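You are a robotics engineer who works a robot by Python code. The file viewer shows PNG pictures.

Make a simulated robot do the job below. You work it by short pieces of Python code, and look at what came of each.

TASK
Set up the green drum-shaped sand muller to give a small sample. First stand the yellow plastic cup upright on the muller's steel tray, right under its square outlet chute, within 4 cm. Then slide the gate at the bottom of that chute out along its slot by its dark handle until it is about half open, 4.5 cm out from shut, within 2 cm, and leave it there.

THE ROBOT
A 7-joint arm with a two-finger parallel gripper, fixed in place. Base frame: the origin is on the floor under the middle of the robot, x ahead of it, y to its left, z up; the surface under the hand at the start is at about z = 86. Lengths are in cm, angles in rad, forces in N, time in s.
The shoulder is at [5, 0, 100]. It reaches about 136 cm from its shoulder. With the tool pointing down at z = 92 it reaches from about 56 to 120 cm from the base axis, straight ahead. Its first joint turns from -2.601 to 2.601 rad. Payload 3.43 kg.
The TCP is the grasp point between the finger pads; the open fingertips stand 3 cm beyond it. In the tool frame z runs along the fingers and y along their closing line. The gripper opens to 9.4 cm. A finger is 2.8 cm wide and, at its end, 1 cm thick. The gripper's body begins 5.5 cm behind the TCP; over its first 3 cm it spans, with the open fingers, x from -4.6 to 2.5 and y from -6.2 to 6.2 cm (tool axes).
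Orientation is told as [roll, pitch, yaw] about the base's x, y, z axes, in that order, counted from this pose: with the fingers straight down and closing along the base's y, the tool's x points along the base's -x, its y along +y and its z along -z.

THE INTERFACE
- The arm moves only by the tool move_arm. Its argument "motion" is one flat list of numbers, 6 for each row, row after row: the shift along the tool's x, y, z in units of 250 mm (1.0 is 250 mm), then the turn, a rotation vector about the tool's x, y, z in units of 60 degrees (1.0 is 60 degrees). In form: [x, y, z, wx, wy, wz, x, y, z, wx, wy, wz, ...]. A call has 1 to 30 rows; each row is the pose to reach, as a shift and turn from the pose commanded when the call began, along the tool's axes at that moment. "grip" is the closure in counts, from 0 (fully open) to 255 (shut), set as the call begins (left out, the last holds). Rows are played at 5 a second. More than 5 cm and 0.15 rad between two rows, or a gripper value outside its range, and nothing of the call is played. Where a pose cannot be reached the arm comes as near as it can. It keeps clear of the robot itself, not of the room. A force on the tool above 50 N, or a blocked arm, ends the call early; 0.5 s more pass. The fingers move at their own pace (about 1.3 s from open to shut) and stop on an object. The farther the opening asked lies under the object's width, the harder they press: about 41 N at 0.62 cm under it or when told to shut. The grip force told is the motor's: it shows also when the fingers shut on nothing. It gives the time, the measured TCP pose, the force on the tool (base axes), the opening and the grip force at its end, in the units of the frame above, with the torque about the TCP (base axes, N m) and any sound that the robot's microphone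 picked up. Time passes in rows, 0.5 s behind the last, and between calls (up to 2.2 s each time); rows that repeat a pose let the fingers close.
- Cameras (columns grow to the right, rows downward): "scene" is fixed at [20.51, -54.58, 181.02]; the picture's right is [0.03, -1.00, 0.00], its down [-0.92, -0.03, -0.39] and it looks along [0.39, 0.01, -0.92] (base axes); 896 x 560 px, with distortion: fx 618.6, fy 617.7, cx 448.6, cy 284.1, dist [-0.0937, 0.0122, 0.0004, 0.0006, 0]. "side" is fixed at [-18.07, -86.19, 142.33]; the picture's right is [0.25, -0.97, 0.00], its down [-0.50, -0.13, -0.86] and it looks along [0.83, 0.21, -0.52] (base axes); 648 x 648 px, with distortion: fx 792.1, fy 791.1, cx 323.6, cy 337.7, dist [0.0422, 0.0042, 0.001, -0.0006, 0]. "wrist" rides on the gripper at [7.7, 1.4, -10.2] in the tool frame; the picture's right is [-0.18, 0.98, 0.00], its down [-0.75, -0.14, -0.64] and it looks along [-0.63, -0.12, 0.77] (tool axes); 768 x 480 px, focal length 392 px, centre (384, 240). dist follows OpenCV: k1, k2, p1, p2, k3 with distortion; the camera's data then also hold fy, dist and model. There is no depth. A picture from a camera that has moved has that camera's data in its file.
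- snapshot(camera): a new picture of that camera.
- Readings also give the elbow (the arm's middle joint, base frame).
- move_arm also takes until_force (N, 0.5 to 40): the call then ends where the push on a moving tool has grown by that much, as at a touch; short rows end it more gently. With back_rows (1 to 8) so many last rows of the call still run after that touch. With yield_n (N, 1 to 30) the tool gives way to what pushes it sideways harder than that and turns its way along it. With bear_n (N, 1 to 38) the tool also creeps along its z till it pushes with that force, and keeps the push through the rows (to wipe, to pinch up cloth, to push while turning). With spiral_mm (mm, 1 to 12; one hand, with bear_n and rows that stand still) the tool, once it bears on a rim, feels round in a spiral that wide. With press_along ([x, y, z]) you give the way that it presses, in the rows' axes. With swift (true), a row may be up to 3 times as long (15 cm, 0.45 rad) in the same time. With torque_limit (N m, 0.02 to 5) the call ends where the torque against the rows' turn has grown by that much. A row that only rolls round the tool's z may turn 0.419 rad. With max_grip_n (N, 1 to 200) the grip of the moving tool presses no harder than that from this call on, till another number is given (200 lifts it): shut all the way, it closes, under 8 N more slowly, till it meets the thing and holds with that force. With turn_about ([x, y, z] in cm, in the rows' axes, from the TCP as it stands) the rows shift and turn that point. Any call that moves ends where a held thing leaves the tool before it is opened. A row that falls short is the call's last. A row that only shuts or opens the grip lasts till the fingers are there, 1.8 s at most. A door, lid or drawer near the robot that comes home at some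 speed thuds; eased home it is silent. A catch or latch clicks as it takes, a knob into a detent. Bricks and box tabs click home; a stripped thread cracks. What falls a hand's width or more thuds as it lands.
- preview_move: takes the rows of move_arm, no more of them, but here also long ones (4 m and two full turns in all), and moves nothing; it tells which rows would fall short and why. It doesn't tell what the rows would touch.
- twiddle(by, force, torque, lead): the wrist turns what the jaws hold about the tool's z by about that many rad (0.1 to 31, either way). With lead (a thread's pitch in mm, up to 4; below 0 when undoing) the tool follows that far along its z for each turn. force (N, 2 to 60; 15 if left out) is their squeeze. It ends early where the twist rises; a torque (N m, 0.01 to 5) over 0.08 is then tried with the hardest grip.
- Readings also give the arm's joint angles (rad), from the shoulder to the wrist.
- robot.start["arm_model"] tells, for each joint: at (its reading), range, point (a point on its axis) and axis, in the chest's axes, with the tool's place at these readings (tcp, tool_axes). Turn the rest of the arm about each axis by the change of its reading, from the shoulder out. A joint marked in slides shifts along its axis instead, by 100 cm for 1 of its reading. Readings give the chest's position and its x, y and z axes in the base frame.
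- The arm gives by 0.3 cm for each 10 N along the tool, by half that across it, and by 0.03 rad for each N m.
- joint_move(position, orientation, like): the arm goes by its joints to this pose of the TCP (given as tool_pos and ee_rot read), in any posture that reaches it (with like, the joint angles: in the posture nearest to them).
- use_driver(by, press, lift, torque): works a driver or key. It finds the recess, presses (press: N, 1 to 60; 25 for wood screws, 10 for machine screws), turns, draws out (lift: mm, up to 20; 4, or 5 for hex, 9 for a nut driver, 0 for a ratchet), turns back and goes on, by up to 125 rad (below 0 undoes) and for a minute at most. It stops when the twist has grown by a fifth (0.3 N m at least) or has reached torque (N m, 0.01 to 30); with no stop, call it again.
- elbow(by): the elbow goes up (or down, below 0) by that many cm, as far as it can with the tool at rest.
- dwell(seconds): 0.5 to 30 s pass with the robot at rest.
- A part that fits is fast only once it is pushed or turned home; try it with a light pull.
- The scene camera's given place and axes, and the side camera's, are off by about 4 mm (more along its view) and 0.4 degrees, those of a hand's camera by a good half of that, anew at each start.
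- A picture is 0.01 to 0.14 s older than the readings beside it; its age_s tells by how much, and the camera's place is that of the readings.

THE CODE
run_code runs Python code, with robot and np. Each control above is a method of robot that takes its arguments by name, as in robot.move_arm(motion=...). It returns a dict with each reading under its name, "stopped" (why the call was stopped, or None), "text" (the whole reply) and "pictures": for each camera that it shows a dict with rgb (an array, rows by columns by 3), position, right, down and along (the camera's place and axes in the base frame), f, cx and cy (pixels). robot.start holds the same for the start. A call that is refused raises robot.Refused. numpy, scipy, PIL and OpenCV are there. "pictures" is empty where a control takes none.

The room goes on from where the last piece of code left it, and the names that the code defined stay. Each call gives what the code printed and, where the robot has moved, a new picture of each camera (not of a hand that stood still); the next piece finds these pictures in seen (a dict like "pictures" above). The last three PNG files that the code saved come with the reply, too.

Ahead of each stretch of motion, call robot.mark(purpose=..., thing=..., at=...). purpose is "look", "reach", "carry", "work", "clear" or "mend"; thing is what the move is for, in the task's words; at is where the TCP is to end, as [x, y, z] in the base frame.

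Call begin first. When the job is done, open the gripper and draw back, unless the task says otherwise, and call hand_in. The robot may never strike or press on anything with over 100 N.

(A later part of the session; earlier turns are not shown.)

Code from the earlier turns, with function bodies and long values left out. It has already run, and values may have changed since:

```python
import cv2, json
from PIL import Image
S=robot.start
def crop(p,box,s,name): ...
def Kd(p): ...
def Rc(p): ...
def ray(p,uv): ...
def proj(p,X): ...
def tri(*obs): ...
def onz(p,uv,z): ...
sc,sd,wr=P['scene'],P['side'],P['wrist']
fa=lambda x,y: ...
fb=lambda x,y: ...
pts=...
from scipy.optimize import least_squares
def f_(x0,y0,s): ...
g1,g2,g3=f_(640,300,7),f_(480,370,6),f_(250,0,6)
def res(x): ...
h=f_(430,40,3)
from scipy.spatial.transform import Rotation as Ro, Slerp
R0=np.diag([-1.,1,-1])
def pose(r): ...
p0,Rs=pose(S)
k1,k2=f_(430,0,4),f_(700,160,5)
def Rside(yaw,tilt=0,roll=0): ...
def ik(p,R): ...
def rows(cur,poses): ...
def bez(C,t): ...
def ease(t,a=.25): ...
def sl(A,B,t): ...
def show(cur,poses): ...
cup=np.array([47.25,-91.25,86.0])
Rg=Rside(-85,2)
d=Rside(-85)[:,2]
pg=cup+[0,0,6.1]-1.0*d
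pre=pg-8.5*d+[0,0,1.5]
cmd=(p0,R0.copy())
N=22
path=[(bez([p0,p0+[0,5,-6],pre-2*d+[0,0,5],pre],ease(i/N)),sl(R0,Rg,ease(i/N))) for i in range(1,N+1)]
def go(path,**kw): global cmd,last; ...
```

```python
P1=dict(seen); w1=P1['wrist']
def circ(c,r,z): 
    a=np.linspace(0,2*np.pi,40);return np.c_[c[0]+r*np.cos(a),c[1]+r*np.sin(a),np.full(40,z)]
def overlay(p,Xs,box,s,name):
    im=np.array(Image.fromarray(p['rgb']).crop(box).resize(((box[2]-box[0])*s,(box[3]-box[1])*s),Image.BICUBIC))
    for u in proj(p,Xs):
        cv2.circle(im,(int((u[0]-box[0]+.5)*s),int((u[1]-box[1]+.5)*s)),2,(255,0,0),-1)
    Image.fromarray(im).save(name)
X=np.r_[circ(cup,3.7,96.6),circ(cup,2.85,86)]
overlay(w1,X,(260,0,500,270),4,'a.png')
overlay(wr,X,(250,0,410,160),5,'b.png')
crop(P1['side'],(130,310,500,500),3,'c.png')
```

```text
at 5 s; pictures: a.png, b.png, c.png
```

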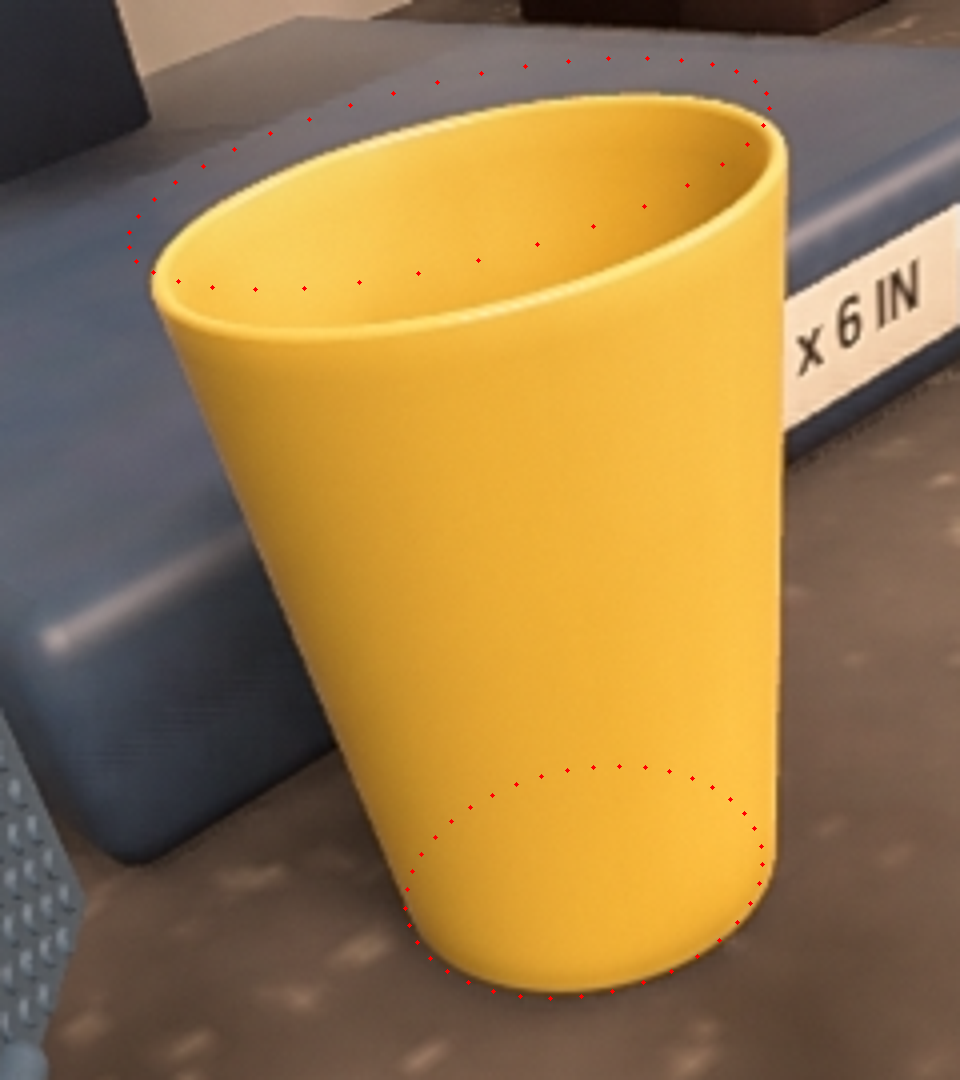

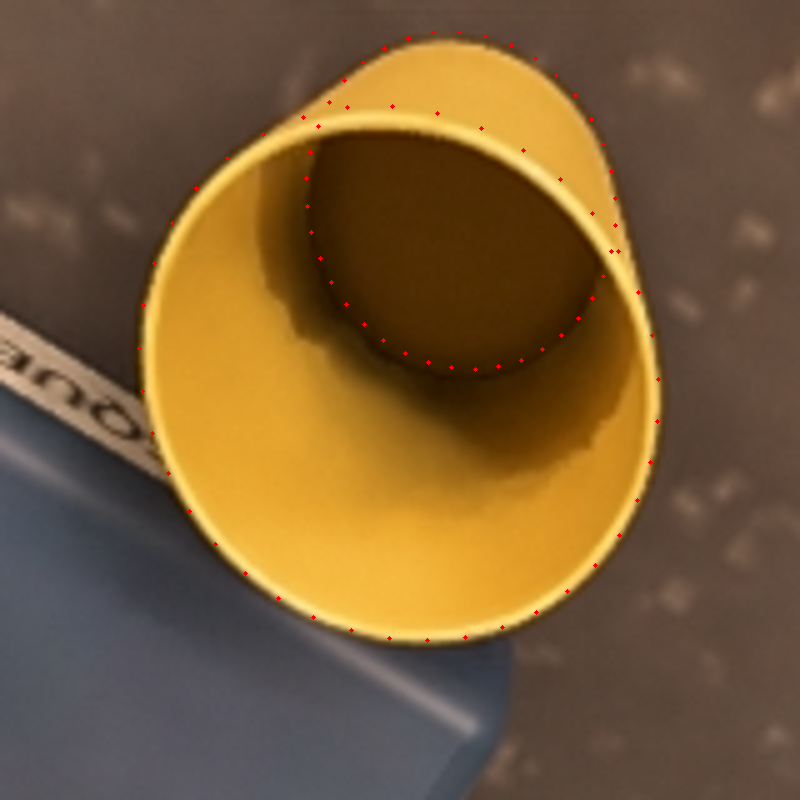

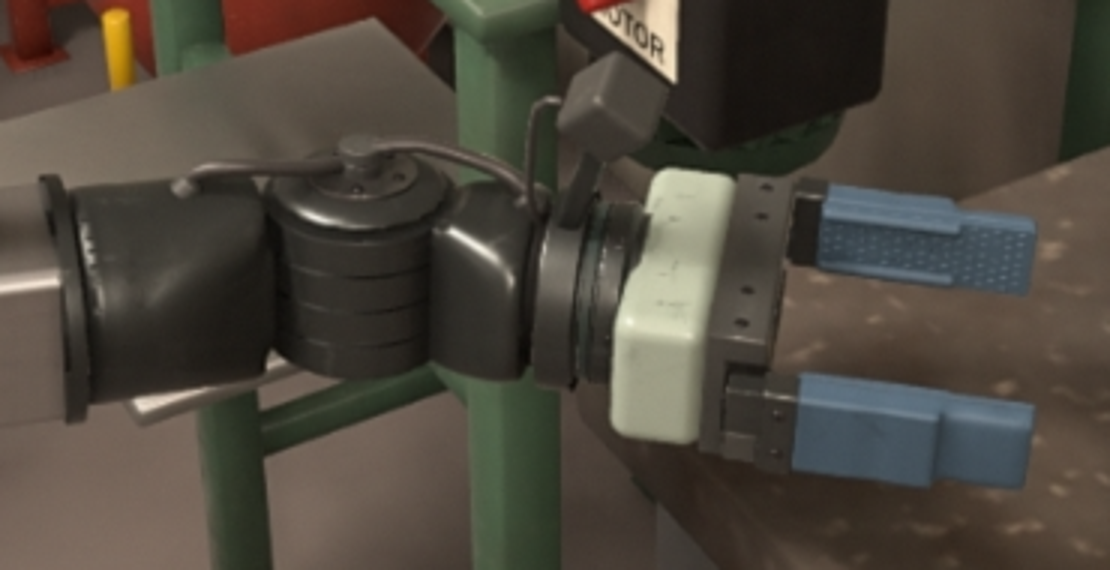

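```python
cup=np.array([47.1,-91.25,86.0])
pg=cup+[-0.08,0,6.1]-0.9*d
a=cmd[0]
path=[(bez([a,a+3*d+[0,0,-1.2],pg-2*d,pg],ease(i/7)),Rg) for i in range(1,8)]
robot.mark(purpose='reach',thing='yellow plastic cup',at=[float(v) for v in pg])
r=go(path)
if not r['stopped'] and np.linalg.norm(r['wrist_force'])<3:
    r=go([(pg,Rg)],grip=255,max_grip_n=14)
```

```text
clock: 6.5
tool_pos: [47.04, -90.33, 92.28]
ee_rot: [-0.032, 1.537, 1.631]
wrist_force: [0.1, -0.7, -0.6]
torque: [-0.02, 0.0, -0.01]
width: 9.42
gripper_force: 0.1
joint angles: [1.052, 1.484, 0.131, 0.183, -1.676, -0.431, -1.438]
elbow: [40.49, -61.78, 93.87]
joints allow a turn about the tool's z of: [4.363, -1.571]
chest position: [0.03, 0.07, 100.02]
chest axes: [[1.0, 0.0, 0.0], [0.0, 1.0, 0.0], [0.0, 0.0, 1.0]]
err [0.1  0.02 0.18] [-0.06 -0.07  0.28]
clock: 8.9
tool_pos: [47.05, -90.33, 92.27]
ee_rot: [-0.037, 1.537, 1.624]
wrist_force: [-0.3, -0.7, 0.3]
mean force: [0.04, -0.05, 0.07]
torque: [-0.04, 0.04, 0.02]
width: 6.79
gripper_force: 11.7
joint angles: [1.052, 1.484, 0.131, 0.183, -1.676, -0.431, -1.438]
elbow: [40.49, -61.78, 93.87]
joints allow a turn about the tool's z of: [4.363, -1.571]
chest position: [0.03, 0.07, 100.02]
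chest axes: [[1.0, 0.0, 0.0], [0.0, 1.0, 0.0], [0.0, 0.0, 1.0]]
err [0.11 0.02 0.17] [-0.06 -0.08  0.17]
at 9 s; pictures: scene, wrist, side
```

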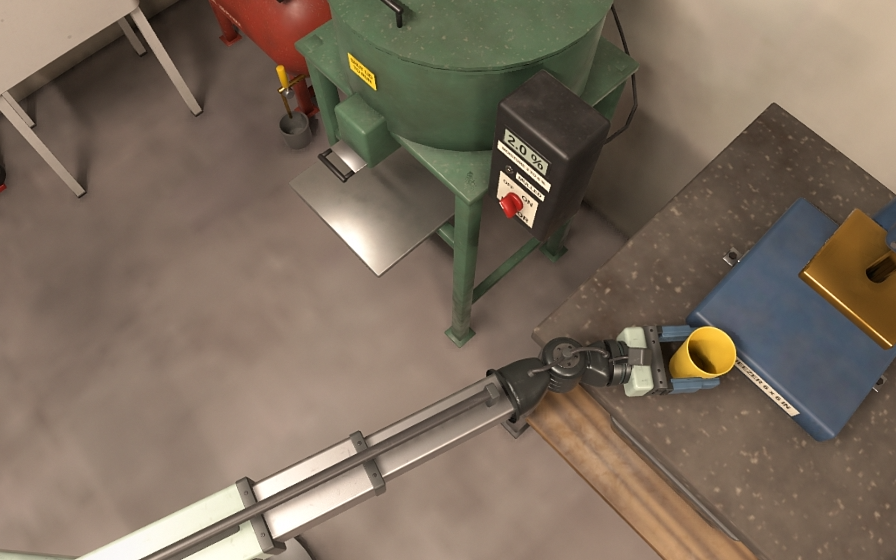

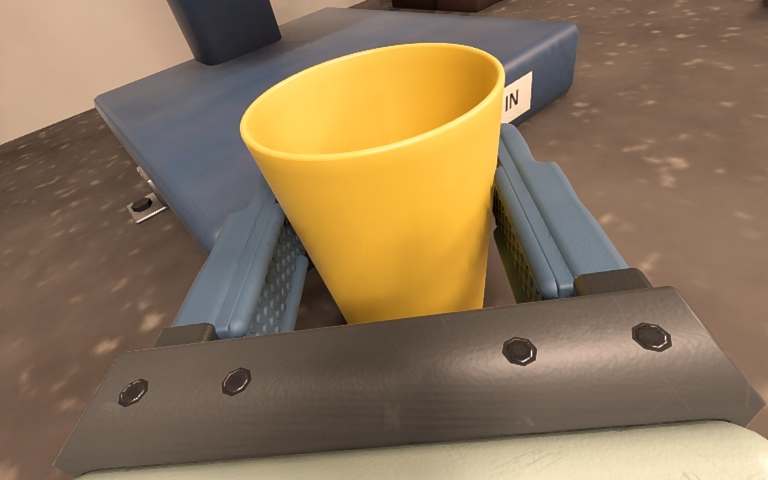

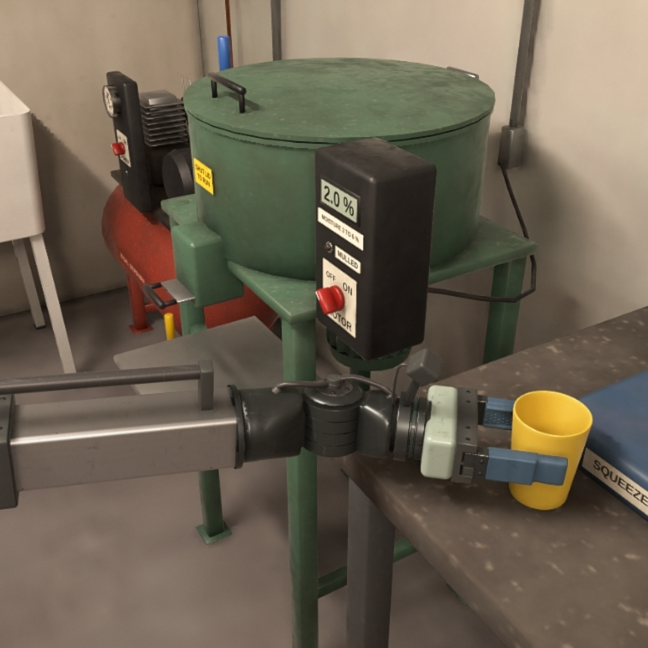

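```python
P2=dict(seen); w2=P2['wrist']; pG,RG=pose(last)
rimw=[(240,128),(258,98),(310,67),(370,48),(430,42),(480,50),(505,72),(490,103),(440,133),(380,152),(310,161),(262,152)]
for z in (95.9,96.1,96.3):
    Q=np.array([onz(w2,q,z)[:2] for q in rimw]); t=least_squares(lambda x:np.linalg.norm(Q-x[:2],axis=1)-x[2],[47,-91,3.5]);print(z,t.x,np.std(t.fun))
A=Rside(-44.8)[:,2]; Lf=np.array([-A[1],A[0],0])
chute=np.array([93.7,-37.3,61.4])
Rp=Rside(-44.8,2)
pp=chute-1.3*A+[0,0,6.1]
prep=pp-11*A+[0,0,2.0]
from scipy.interpolate import CubicSpline
def spline(W,N,a=.2):
    W=np.array(W,float);s=np.r_[0,np.cumsum(np.linalg.norm(np.diff(W,axis=0),axis=1))];s/=s[-1]
    cs=CubicSpline(s,W,bc_type='natural');ts=[ease(i/N,a) for i in range(1,N+1)];return [cs(t) for t in ts],ts
ps,ts=spline([pg,pg+[0.1,1.2,3],[48.5,-82,97.8],[53,-66,97],[60,-50,89.5],[69,-33,77],[76,-26.5,71.5],prep],30)
path=[(q,Rside(-85+40.2*min(1,t/0.92)**1.15,2)) for q,t in zip(ps,ts)]
show(cmd,path)
print(robot.preview_move(motion=rows(cmd,path))['text'])
```

```text
95.9 [ 47.14 -92.48   4.05] 0.041468532692715006
96.1 [ 47.04 -91.95   3.87] 0.03960895723563911
96.3 [ 46.93 -91.41   3.69] 0.03774938177856821
[ 46.94 -90.26  92.42] tip [ 47.21 -93.25  92.31] wr [ 45.18 -70.35  93.11] q [ 1.05  1.49 81.31 -1.67 -0.43 -1.44] step 0.3 0.001
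[ 46.96 -89.98  93.35] tip [ 47.23 -92.96  93.24] wr [ 45.1  -70.08  94.05] q [ 1.05  1.5  80.96 -1.65 -0.43 -1.47] step 1.0 0.005
[ 47.01 -89.37  94.77] tip [ 47.32 -92.35  94.66] wr [ 44.99 -69.48  95.47] q [ 1.05  1.51 80.29 -1.61 -0.42 -1.51] step 1.5 0.009
[ 47.24 -87.98  96.23] tip [ 47.58 -90.95  96.12] wr [ 44.94 -68.12  96.93] q [ 1.04  1.53 79.03 -1.57 -0.42 -1.55] step 2.0 0.013
[ 47.75 -85.4   97.28] tip [ 48.15 -88.38  97.17] wr [ 45.09 -65.6   97.98] q [ 1.02  1.54 76.9  -1.54 -0.41 -1.58] step 2.8 0.019
[ 48.56 -81.74  97.83] tip [ 49.03 -84.7   97.72] wr [ 45.42 -62.    98.52] q [ 0.99  1.55 74.03 -1.53 -0.42 -1.6 ] step 3.8 0.024
[ 49.48 -77.85  98.1 ] tip [ 50.03 -80.8   97.99] wr [ 45.79 -58.21  98.79] q [ 0.96  1.55 71.09 -1.52 -0.43 -1.61] step 4.0 0.028
[ 50.43 -74.17  98.11] tip [ 51.07 -77.1   98.01] wr [ 46.18 -54.64  98.81] q [ 0.92  1.55 68.43 -1.53 -0.43 -1.61] step 3.8 0.029
[ 51.45 -70.65  97.85] tip [ 52.17 -73.56  97.75] wr [ 46.62 -51.25  98.55] q [ 0.89  1.55 66.04 -1.54 -0.44 -1.59] step 3.7 0.030
[ 52.56 -67.24  97.29] tip [ 53.37 -70.13  97.19] wr [ 47.14 -48.    97.99] q [ 0.85  1.54 63.91 -1.56 -0.45 -1.57] step 3.6 0.030
[ 53.79 -63.9   96.4 ] tip [ 54.69 -66.76  96.3 ] wr [ 47.78 -44.84  97.1 ] q [ 0.81  1.52 62.04 -1.59 -0.46 -1.54] step 3.7 0.031
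[ 55.13 -60.62  95.2 ] tip [ 56.12 -63.45  95.1 ] wr [ 48.51 -41.76  95.9 ] q [ 0.76  1.5  60.45 -1.63 -0.47 -1.49] step 3.7 0.032
[ 56.54 -57.41  93.76] tip [ 57.62 -60.21  93.65] wr [ 49.32 -38.77  94.45] q [ 0.72  1.48 59.14 -1.67 -0.49 -1.44] step 3.8 0.032
[ 57.97 -54.29  92.11] tip [ 59.14 -57.05  92.  ] wr [ 50.15 -35.9   92.81] q [ 0.67  1.45 58.13 -1.73 -0.5  -1.38] step 3.8 0.033
[ 59.39 -51.27  90.31] tip [ 60.66 -53.99  90.21] wr [ 50.97 -33.15  91.01] q [ 0.62  1.41 57.38 -1.78 -0.52 -1.31] step 3.8 0.033
[ 60.77 -48.38  88.42] tip [ 62.12 -51.05  88.32] wr [ 51.74 -30.55  89.12] q [ 0.58  1.38 56.89 -1.83 -0.54 -1.25] step 3.7 0.034
[ 62.1  -45.58  86.47] tip [ 63.55 -48.21  86.36] wr [ 52.47 -28.07  87.17] q [ 0.53  1.34 56.62 -1.88 -0.56 -1.19] step 3.7 0.034
[ 63.45 -42.85  84.46] tip [ 64.98 -45.43  84.35] wr [ 53.22 -25.68  85.16] q [ 0.49  1.31 56.61 -1.92 -0.58 -1.13] step 3.6 0.034
[ 64.85 -40.13  82.4 ] tip [ 66.47 -42.65  82.29] wr [ 54.03 -23.32  83.1 ] q [ 0.44  1.27 56.87 -1.97 -0.61 -1.08] step 3.7 0.035
[ 66.35 -37.39  80.3 ] tip [ 68.06 -39.86  80.2 ] wr [ 54.95 -20.97  81.  ] q [ 0.4   1.23 57.41 -2.   -0.63 -1.03] step 3.8 0.035
[ 68.01 -34.58  78.17] tip [ 69.8  -36.98  78.07] wr [ 56.04 -18.57  78.87] q [ 0.35  1.2  58.28 -2.03 -0.66 -0.99] step 3.9 0.035
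[ 69.87 -31.67  76.03] tip [ 71.75 -34.01  75.93] wr [ 57.34 -16.1   76.73] q [ 0.3   1.17 59.5  -2.05 -0.68 -0.96] step 4.1 0.036
[ 72.02 -28.94  73.97] tip [ 73.98 -31.2   73.86] wr [ 58.94 -13.82  74.67] q [ 0.25  1.14 61.17 -2.07 -0.7  -0.93] step 4.0 0.036
[ 74.58 -26.98  72.2 ] tip [ 76.62 -29.17  72.09] wr [ 60.96 -12.35  72.89] q [ 0.22  1.13 63.39 -2.08 -0.71 -0.91] step 3.7 0.036
[ 77.38 -26.39  70.99] tip [ 79.49 -28.52  70.89] wr [ 63.28 -12.23  71.69] q [ 0.21  1.13 65.93 -2.11 -0.69 -0.89] step 3.1 0.033
[ 79.98 -26.81  70.32] tip [ 82.11 -28.92  70.22] wr [ 65.8  -12.73  71.02] q [ 0.21  1.13 68.54 -2.11 -0.68 -0.89] step 2.7 0.006
[ 82.13 -27.5   69.93] tip [ 84.25 -29.62  69.82] wr [ 67.94 -13.42  70.62] q [ 0.21  1.14 70.75 -2.1  -0.68 -0.9 ] step 2.3 0.000
[ 83.7  -28.11  69.68] tip [ 85.83 -30.23  69.58] wr [ 69.52 -14.03  70.38] q [ 0.21  1.15 72.37 -2.1  -0.67 -0.91] step 1.7 0.000
[ 84.65 -28.5   69.55] tip [ 86.78 -30.61  69.44] wr [ 70.47 -14.42  70.24] q [ 0.22  1.15 73.35 -2.1  -0.67 -0.91] step 1.0 0.000
[ 84.97 -28.63  69.5 ] tip [ 87.1  -30.75  69.4 ] wr [ 70.79 -14.55  70.2 ] q [ 0.22  1.15 73.68 -2.1  -0.67 -0.91] step 0.3 0.000
every row is in reach
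at 9 s; pictures: scene, wrist, side
```

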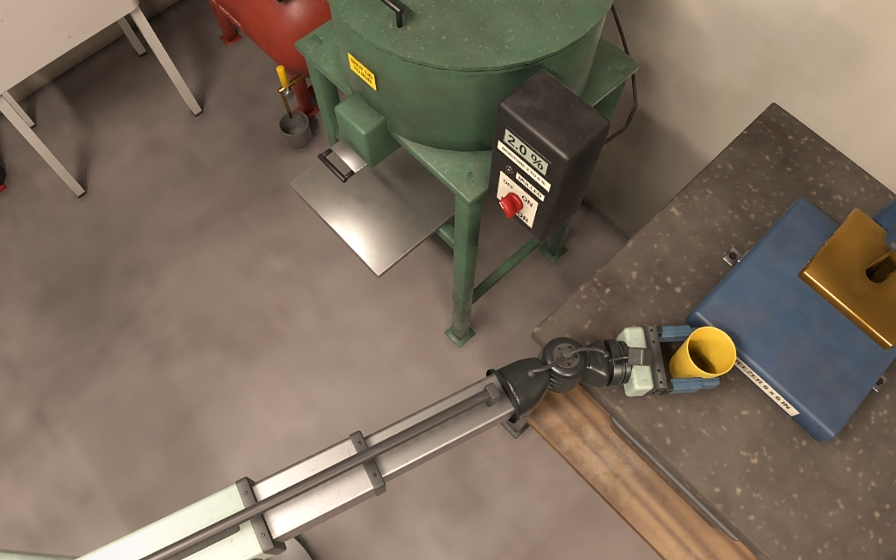

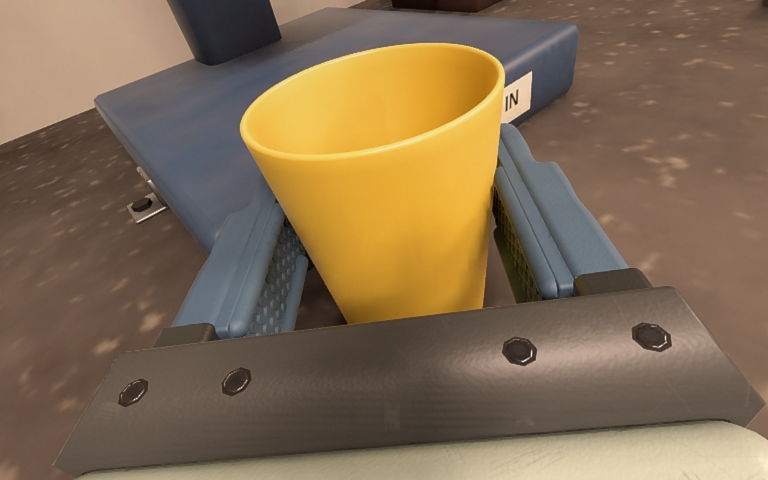

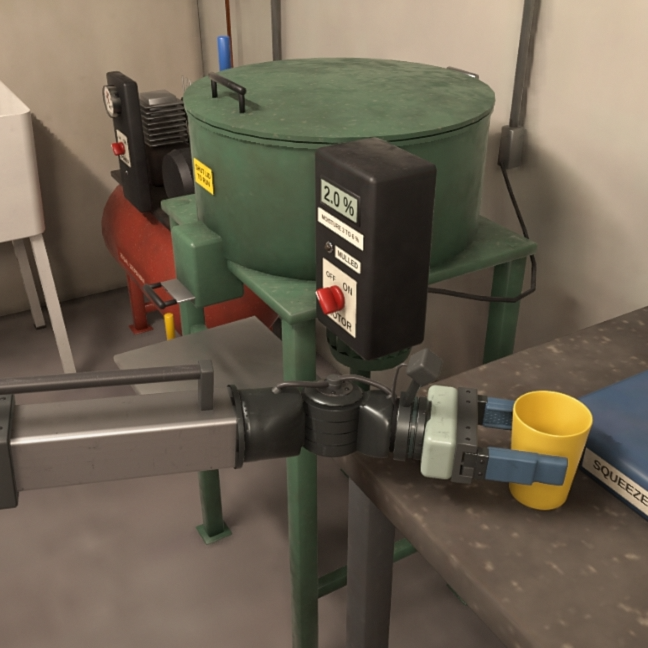

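```python
robot.mark(purpose='carry',thing='yellow plastic cup',at=[float(v) for v in pp])
r=go(path)
```

```text
clock: 15.3
tool_pos: [84.89, -28.44, 69.56]
ee_rot: [-0.106, 1.536, 2.252]
wrist_force: [0.1, -0.2, -0.3]
torque: [0.02, -0.02, -0.01]
width: 6.74
gripper_force: 12.0
joint angles: [0.216, 1.155, 0.098, 0.138, -2.093, -0.668, -0.913]
elbow: [61.75, -12.8, 74.07]
joints allow a turn about the tool's z of: [3.84, -2.094]
chest position: [0.03, 0.07, 100.02]
chest axes: [[1.0, 0.0, 0.0], [0.0, 1.0, 0.0], [0.0, 0.0, 1.0]]
err [-0.08  0.19  0.06] [ 0.14 -0.16 -0.1 ]
at 15 s; pictures: scene, wrist, side
```

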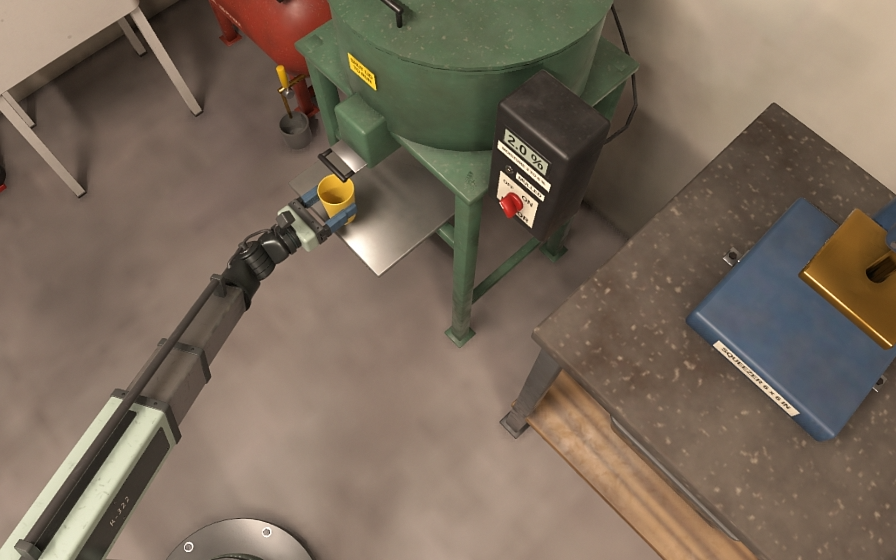

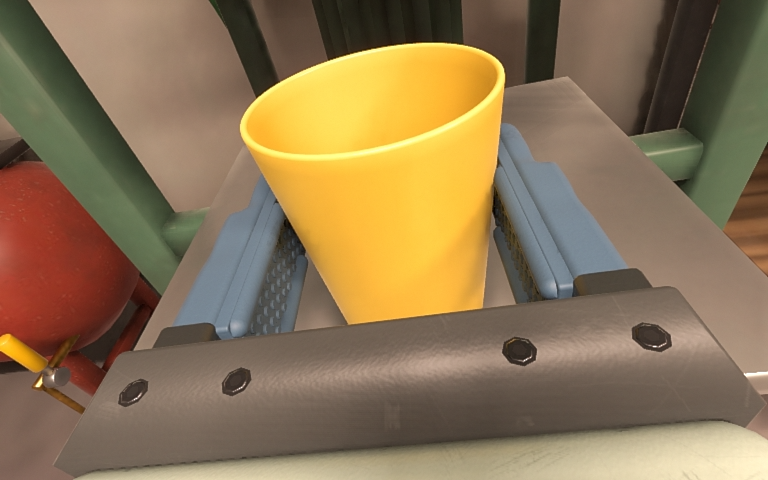

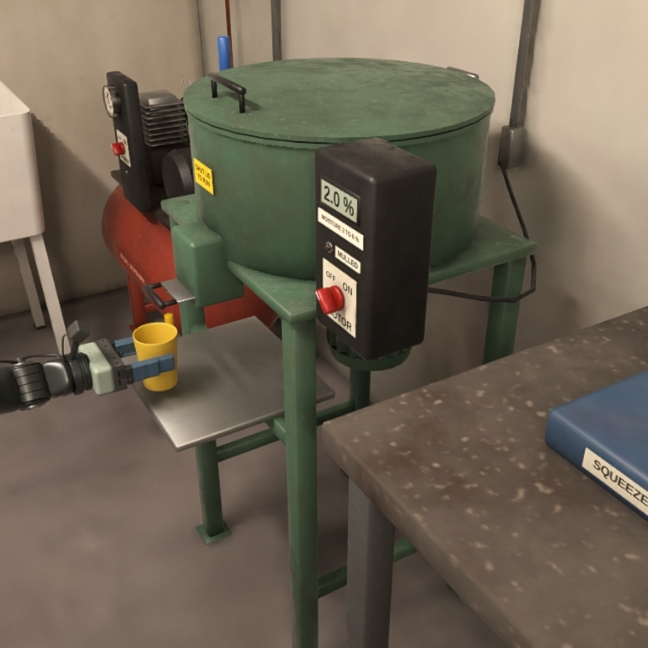

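```python
P3=dict(seen); p3,R3=pose(last)
rimT=RG.T@(np.array([46.97,-91.55,96.15])-pG)
rc=p3+R3@rimT;print('rim centre',rc)
tips=[p3+R3@np.array([x,y,3]) for x in(-1.3,1.3) for y in (3.4,4.4)]
camtop=p3+R3@np.array([10.3,1.06,-11.8])
X=np.r_[circ(rc,3.7,rc[2]),circ(rc,2.85,rc[2]-10.1),tips,[camtop]]
overlay(P3['scene'],X,(270,130,390,260),8,'a.png')
overlay(P3['side'],X,(50,270,210,410),7,'b.png')
print(tri((P3['wrist'],(568,77)),(sd,fb(940,768))), onz(P3['wrist'],(568,77),61.4),onz(P3['wrist'],(767,275),61.4))
```

```text
rim centre [ 85.61 -29.44  73.44]
(array([ 93.28, -59.58,  61.65]), [0.42, 0.42]) [ 92.94 -59.34  61.4 ] [ 74.94 -41.57  61.4 ]
at 15 s; pictures: a.png, b.png
```

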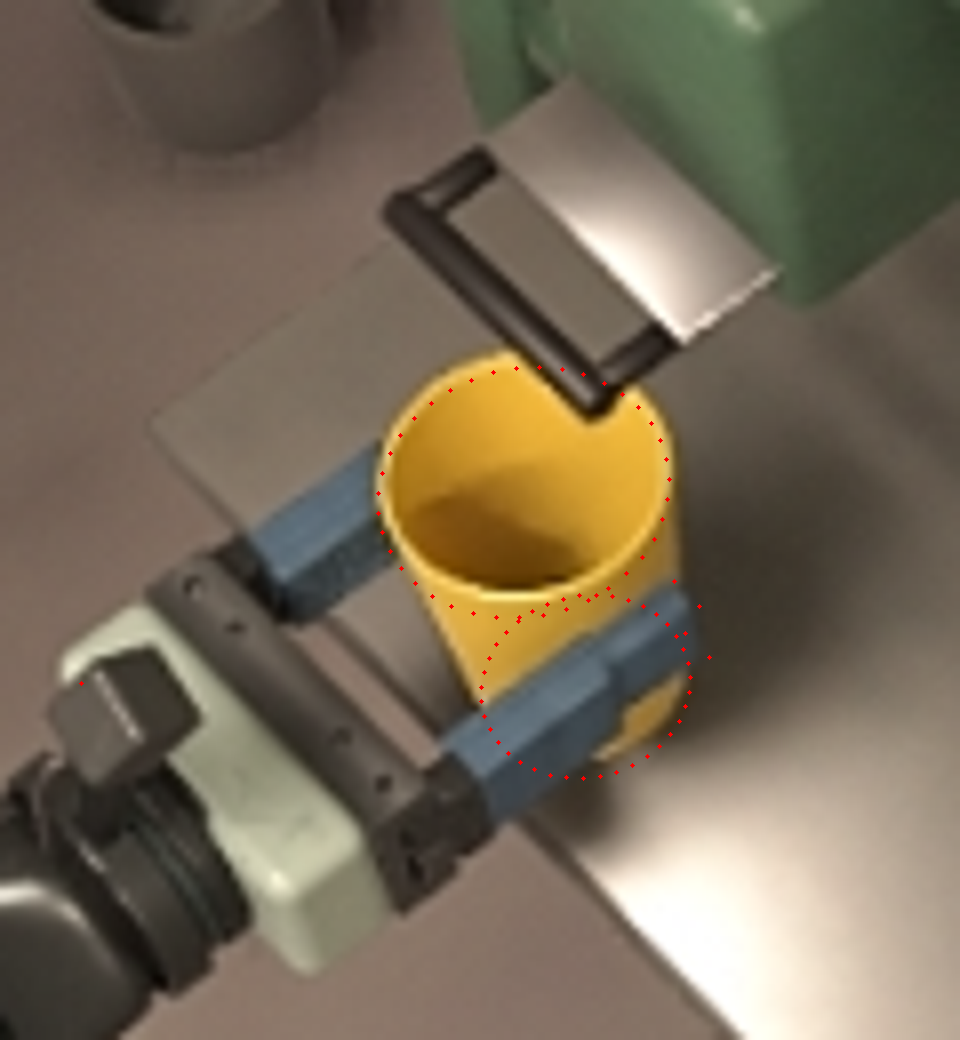

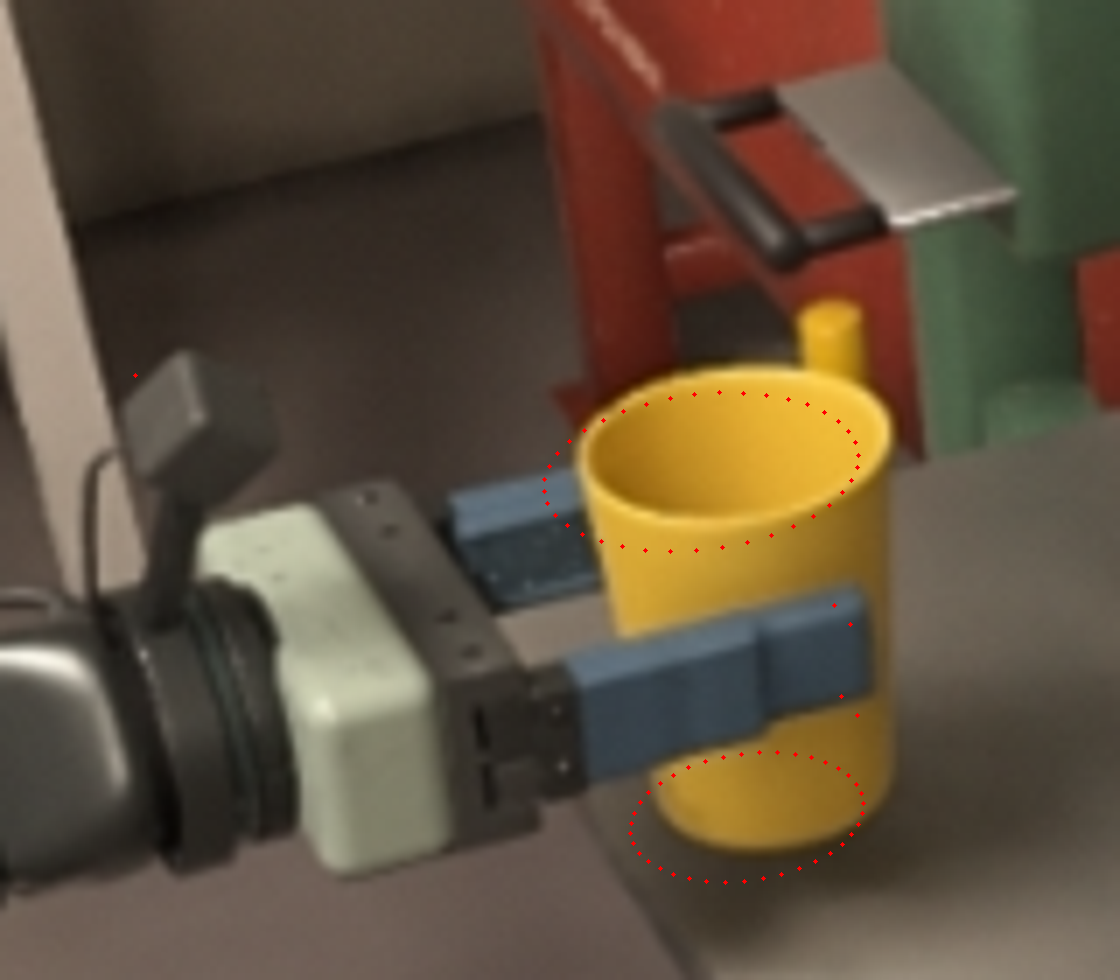

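```python
osc=np.array([-0.6,-2.0]);osd=np.array([3.2,-3.7])
T2={}
for k,(a,b) in pts.items():
    X,e=tri((sc,np.array(fa(*a))-osc),(sd,np.array(fb(*b))-osd));T2[k]=X;print(k,X,e)
m1,m2=f_(270,130,8),f_(50,270,7)
for a,b in [((100,668),(182,358)),((135,730),(198,412))]:
    X,e=tri((sc,np.array(m1(*a))-osc),(sd,np.array(m2(*b))-osd));print('cam top',X,e,R3.T@(X-p3))
zb=T2['chute bot near'][2]
print(onz(sd,np.array(fb(572,385))-osd,zb))
print(tri((P3['wrist'],(568,77)),(sd,np.array(fb(940,768))-osd)))
```

```text
tray near [ 72.33 -38.13  61.01] [0.13, 0.13]
tray left [ 94.33 -15.86  61.22] [0.04, 0.04]
chute top near [ 87.81 -37.13  89.62] [0.01, 0.01]
chute top left [ 93.24 -31.35  89.72] [0.07, 0.07]
chute bot near [ 87.77 -37.09  78.15] [0.09, 0.09]
plate out near [ 85.28 -34.67  80.37] [0.05, 0.05]
plate in near [ 87.41 -36.78  80.32] [0.03, 0.03]
plate out far [ 90.99 -29.12  80.27] [0.01, 0.01]
plate in far [ 92.83 -31.16  80.43] [0.0, 0.0]
handle near [ 83.54 -32.77  80.25] [0.05, 0.05]
handle far [ 89.09 -27.23  80.26] [0.04, 0.04]
table corner [ 76.18 -56.56  85.93] [0.07, 0.07]
cam top [ 76.12 -21.65  80.03] [0.01, 0.01] [ 10.09   1.35 -11.36]
cam top [ 74.82 -22.6   79.5 ] [0.08, 0.08] [  9.56   2.93 -11.59]
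[ 93.58 -42.8   78.15]
(array([ 92.9 , -59.19,  61.5 ]), [0.04, 0.04])
at 15 s; pictures: none, as the robot has not moved
```

```python
chute=np.array([93.25,-37.1,61.1])
pp=chute-1.2*A+[0.08,-0.12,6.2]
a=cmd[0]; b=pp+[0,0,0.8]
path=[(bez([a,a+5*A+[0,0,-.8],b],ease(i/8)),Rp) for i in range(1,9)]
robot.mark(purpose='carry',thing='yellow plastic cup',at=[float(v) for v in pp])
r=go(path)
if not r['stopped'] and np.linalg.norm(r['wrist_force'])<2.5:
    r=go([(b-[0,0,0.2*i],Rp) for i in range(1,8)],until_force=2.0)
```

```text
clock: 17.2
tool_pos: [92.46, -36.23, 68.4]
ee_rot: [-0.1, 1.535, 2.26]
wrist_force: [-0.1, 0.9, -0.8]
torque: [0.0, 0.0, -0.02]
width: 6.74
gripper_force: 12.5
joint angles: [0.293, 1.187, 0.143, 0.183, -2.138, -0.59, -0.895]
elbow: [69.44, -19.4, 72.75]
joints allow a turn about the tool's z of: [3.84, -2.094]
chest position: [0.03, 0.07, 100.02]
chest axes: [[1.0, 0.0, 0.0], [0.0, 1.0, 0.0], [0.0, 0.0, 1.0]]
err [-0.02  0.14  0.3 ] [ 0.17 -0.12  0.01]
clock: 18.6
tool_pos: [92.54, -36.37, 67.61]
ee_rot: [-0.107, 1.538, 2.254]
wrist_force: [0.4, 0.2, -0.4]
torque: [-0.05, -0.01, -0.02]
width: 6.74
gripper_force: 11.9
joint angles: [0.295, 1.18, 0.145, 0.183, -2.149, -0.593, -0.883]
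elbow: [69.18, -19.6, 72.13]
joints allow a turn about the tool's z of: [3.84, -2.094]
chest position: [0.03, 0.07, 100.02]
chest axes: [[1.0, 0.0, 0.0], [0.0, 1.0, 0.0], [0.0, 0.0, 1.0]]
stopped in row 4: the force on the tool changed by as much as was asked; the commanded pose now lies on the row's line, as far along as the tool got
err [0.06 0.   0.91] [ 0.05 -0.23  0.07]
at 19 s; pictures: scene, wrist, side
```

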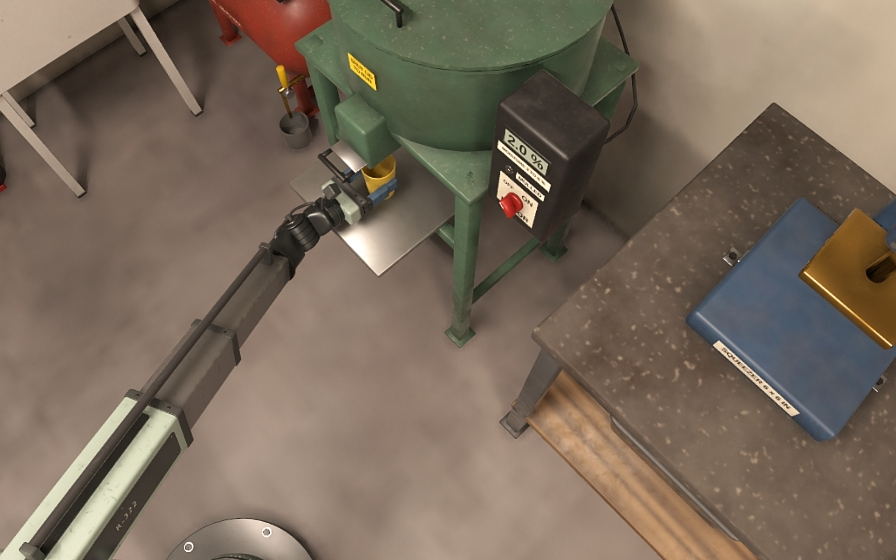

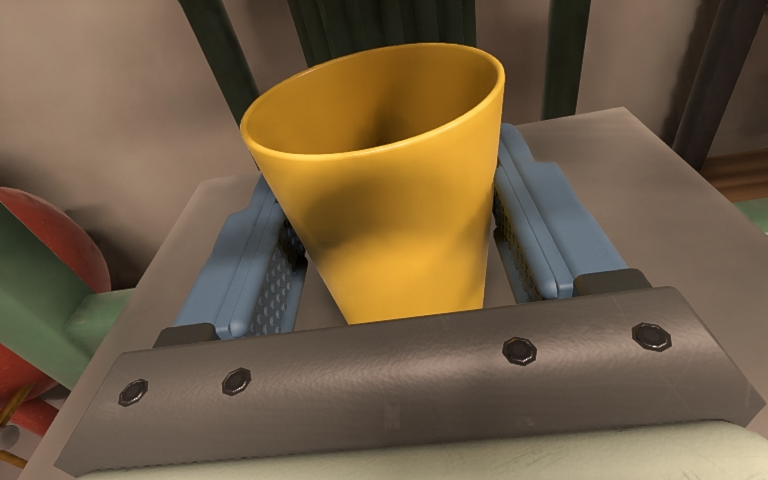

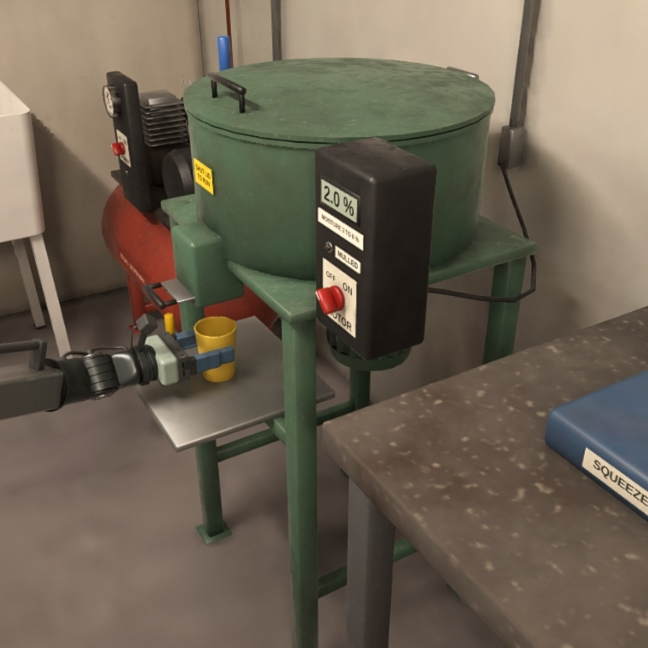

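```python
a=np.array([b[0],b[1],67.55]); cmd=(a,Rp)
bk=a-9*A+[0,0,0.8]
robot.mark(purpose='clear',thing='yellow plastic cup',at=[float(v) for v in bk])
r=go([(a,Rp)],grip=0)
if r['width']>9:
    r=go([(bez([a,a-5*A,bk],ease(i/6)),Rp) for i in range(1,7)])
H=(T2['handle near']+T2['handle far'])/2+[0,0,0.05]
Rh=Rside(-44.8,0,90)
preh=H-6.0*A
N=16
path=[(bez([bk,bk-6*A+[0,0,2],preh-2.5*A+[0,0,-3],preh],ease(i/N)),sl(Rp,Rh,ease(i/N))) for i in range(1,N+1)]
show(cmd,path)
for q,Q in path:
    c=np.array([q+Q@np.array([x,y,3]) for x in(-1.4,1.4) for y in(-6.2,6.2)]);print('tip along %.1f top %.1f bot %.1f'%(((c-H)@A).max(),c[:,2].max(),c[:,2].min()))
```

```text
clock: 19.4
tool_pos: [92.54, -36.37, 67.6]
ee_rot: [-0.105, 1.538, 2.255]
wrist_force: [-0.6, 0.6, 1.0]
mean force: [-0.04, 0.08, 0.17]
torque: [0.03, -0.01, 0.01]
width: 9.37
gripper_force: 0.1
joint angles: [0.295, 1.18, 0.145, 0.183, -2.149, -0.593, -0.883]
elbow: [69.18, -19.6, 72.13]
joints allow a turn about the tool's z of: [3.84, -2.094]
chest position: [0.03, 0.07, 100.02]
chest axes: [[1.0, 0.0, 0.0], [0.0, 1.0, 0.0], [0.0, 0.0, 1.0]]
err [0.06 0.   0.05] [ 0.05 -0.23  0.01]
clock: 20.9
tool_pos: [85.89, -29.99, 68.41]
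ee_rot: [-0.103, 1.539, 2.255]
wrist_force: [-1.1, -0.7, 0.6]
torque: [0.01, 0.0, 0.0]
width: 9.37
gripper_force: 0.1
joint angles: [0.234, 1.147, 0.106, 0.147, -2.121, -0.658, -0.888]
elbow: [62.89, -13.66, 73.43]
joints allow a turn about the tool's z of: [3.84, -2.094]
chest position: [0.03, 0.07, 100.02]
chest axes: [[1.0, 0.0, 0.0], [0.0, 1.0, 0.0], [0.0, 0.0, 1.0]]
err [-0.2   0.04  0.06] [ 0.   -0.27 -0.1 ]
[ 85.96 -29.9   68.41] tip [ 88.09 -32.01  68.31] wr [ 71.77 -15.82  69.11] q [ 0.23  1.15 75.26 -2.12 -0.66 -0.88] step 0.2 0.016
[ 85.57 -29.52  68.63] tip [ 87.7  -31.63  68.52] wr [ 71.38 -15.45  69.3 ] q [ 0.23  1.15 74.75 -2.12 -0.66 -0.83] step 0.6 0.049
[ 84.97 -28.91  69.04] tip [ 87.1  -31.02  68.94] wr [ 70.75 -14.86  69.68] q [ 0.22  1.15 73.91 -2.11 -0.67 -0.75] step 1.0 0.082
[ 84.19 -28.13  69.72] tip [ 86.33 -30.23  69.63] wr [ 69.95 -14.1   70.32] q [ 0.21  1.15 72.79 -2.11 -0.67 -0.64] step 1.3 0.115
[ 83.42 -27.34  70.64] tip [ 85.56 -29.44  70.56] wr [ 69.16 -13.32  71.18] q [ 0.2   1.16 71.58 -2.1  -0.68 -0.52] step 1.4 0.131
[ 82.76 -26.66  71.67] tip [ 84.9  -28.76  71.6 ] wr [ 68.48 -12.66  72.15] q [ 0.2   1.16 70.47 -2.09 -0.68 -0.4 ] step 1.4 0.131
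[ 82.23 -26.1   72.79] tip [ 84.37 -28.2   72.72] wr [ 67.94 -12.11  73.2 ] q [ 0.19  1.17 69.47 -2.07 -0.68 -0.29] step 1.4 0.131
[ 81.82 -25.66  73.95] tip [ 83.96 -27.76  73.9 ] wr [ 67.52 -11.67  74.3 ] q [ 0.18  1.19 68.6  -2.06 -0.68 -0.17] step 1.3 0.131
[ 81.53 -25.34  75.14] tip [ 83.67 -27.44  75.1 ] wr [ 67.24 -11.35  75.42] q [ 0.18  1.2  67.87 -2.04 -0.68 -0.06] step 1.3 0.131
[ 81.37 -25.16  76.32] tip [ 83.51 -27.26  76.28] wr [ 67.09 -11.15  76.54] q [ 0.18  1.21 67.31 -2.03 -0.68  0.05] step 1.2 0.131
[ 81.34 -25.1   77.45] tip [ 83.48 -27.2   77.43] wr [ 67.08 -11.09  77.61] q [ 0.18  1.23 66.92 -2.01 -0.68  0.16] step 1.1 0.131
[ 81.45 -25.18  78.52] tip [ 83.59 -27.29  78.5 ] wr [ 67.2  -11.15  78.62] q [ 0.18  1.24 66.71 -2.   -0.67  0.27] step 1.1 0.131
[ 81.65 -25.37  79.36] tip [ 83.78 -27.48  79.36] wr [ 67.42 -11.31  79.42] q [ 0.18  1.26 66.7  -1.99 -0.67  0.37] step 0.9 0.115
[ 81.86 -25.57  79.91] tip [ 83.99 -27.68  79.91] wr [ 67.65 -11.49  79.93] q [ 0.18  1.27 66.78 -1.98 -0.66  0.44] step 0.6 0.082
[ 82.01 -25.72  80.21] tip [ 84.14 -27.83  80.21] wr [ 67.81 -11.63  80.22] q [ 0.18  1.27 66.87 -1.98 -0.66  0.49] step 0.4 0.049
[ 82.06 -25.77  80.31] tip [ 84.19 -27.89  80.31] wr [ 67.87 -11.68  80.31] q [ 0.18  1.27 66.91 -1.98 -0.66  0.5 ] step 0.1 0.016
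tip along 2.7 top 69.8 bot 66.8
tip along 2.2 top 70.3 bot 66.7
tip along 1.3 top 71.2 bot 66.6
tip along 0.2 top 72.6 bot 66.7
tip along -0.9 top 74.2 bot 66.9
tip along -1.8 top 75.9 bot 67.3
tip along -2.6 top 77.6 bot 67.8
tip along -3.2 top 79.3 bot 68.5
tip along -3.6 top 80.9 bot 69.3
tip along -3.9 top 82.4 bot 70.2
tip along -3.9 top 83.7 bot 71.2
tip along -3.8 top 84.9 bot 72.2
tip along -3.6 top 85.7 bot 73.0
tip along -3.3 top 86.2 bot 73.6
tip along -3.1 top 86.4 bot 74.0
tip along -3.0 top 86.5 bot 74.1
at 21 s; pictures: scene, wrist, side
```

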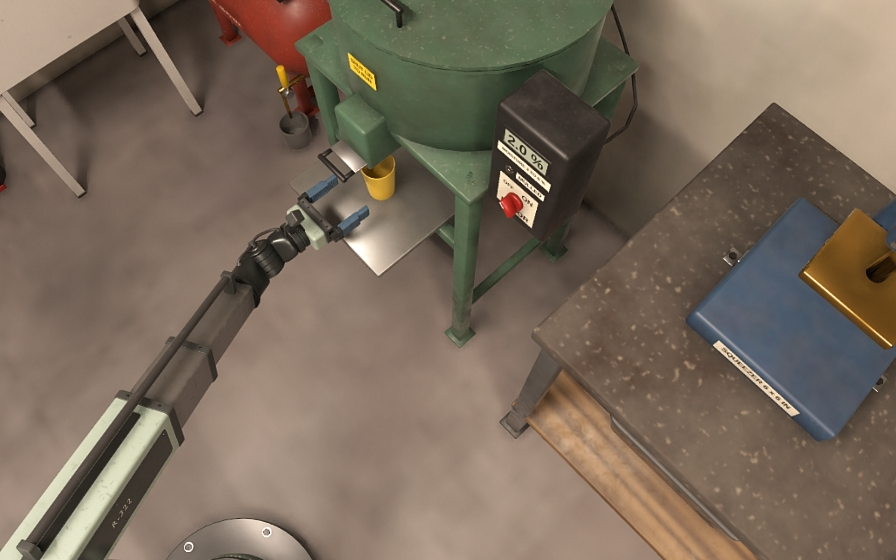

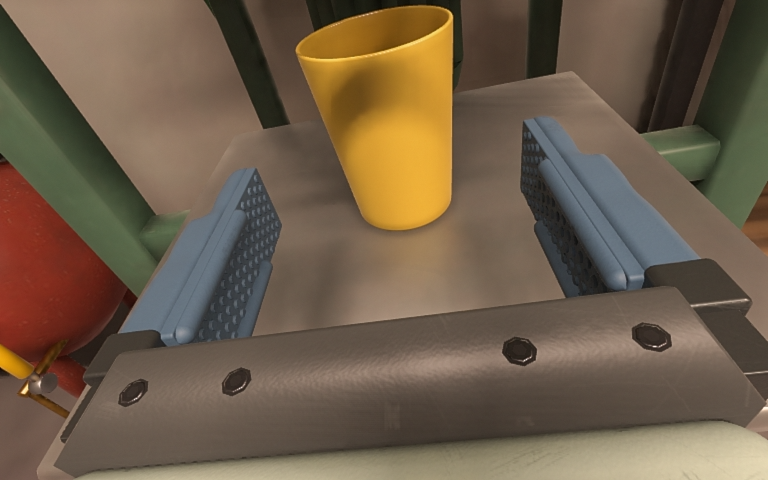

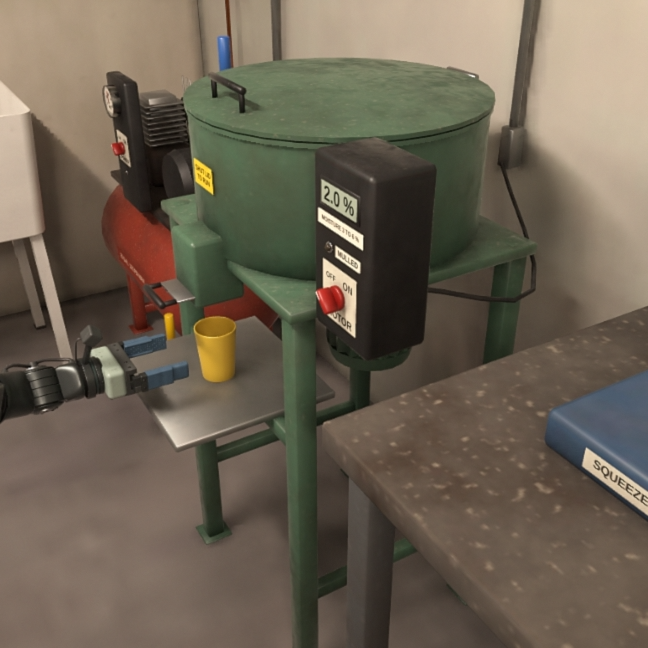

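```python
P4=dict(seen)
gh=H-1.3*A
robot.mark(purpose='reach',thing='dark handle of the gate',at=[float(v) for v in gh])
r=go(path,grip=145)
w=r['pictures'].get('wrist') or robot.snapshot(camera='wrist')['pictures']['wrist']
overlay(w,np.array([T2[k] for k in T2 if 'plate' in k or 'handle' in k]+[H]),(150,0,600,300),2,'a.png')
overlay(P4['wrist'],np.r_[circ(chute,3.7,71.3),circ(chute,2.85,61.25)],(260,0,500,270),3,'b.png')
```

```text
clock: 24.6
tool_pos: [82.0, -25.72, 80.47]
ee_rot: [-1.57, 0.001, 0.794]
wrist_force: [-0.3, -0.1, -0.2]
torque: [-0.03, 0.01, 0.01]
width: 4.39
gripper_force: 0.1
joint angles: [0.183, 1.272, 0.066, 0.103, -1.981, -0.656, 0.499]
elbow: [58.39, -9.89, 83.49]
joints allow a turn about the tool's z of: [2.443, -3.491]
chest position: [0.03, 0.07, 100.02]
chest axes: [[1.0, 0.0, 0.0], [0.0, 1.0, 0.0], [0.0, 0.0, 1.0]]
err [-0.06  0.05  0.16] [-0.01  0.07  0.29]
at 25 s; pictures: scene, wrist, side, a.png, b.png
```

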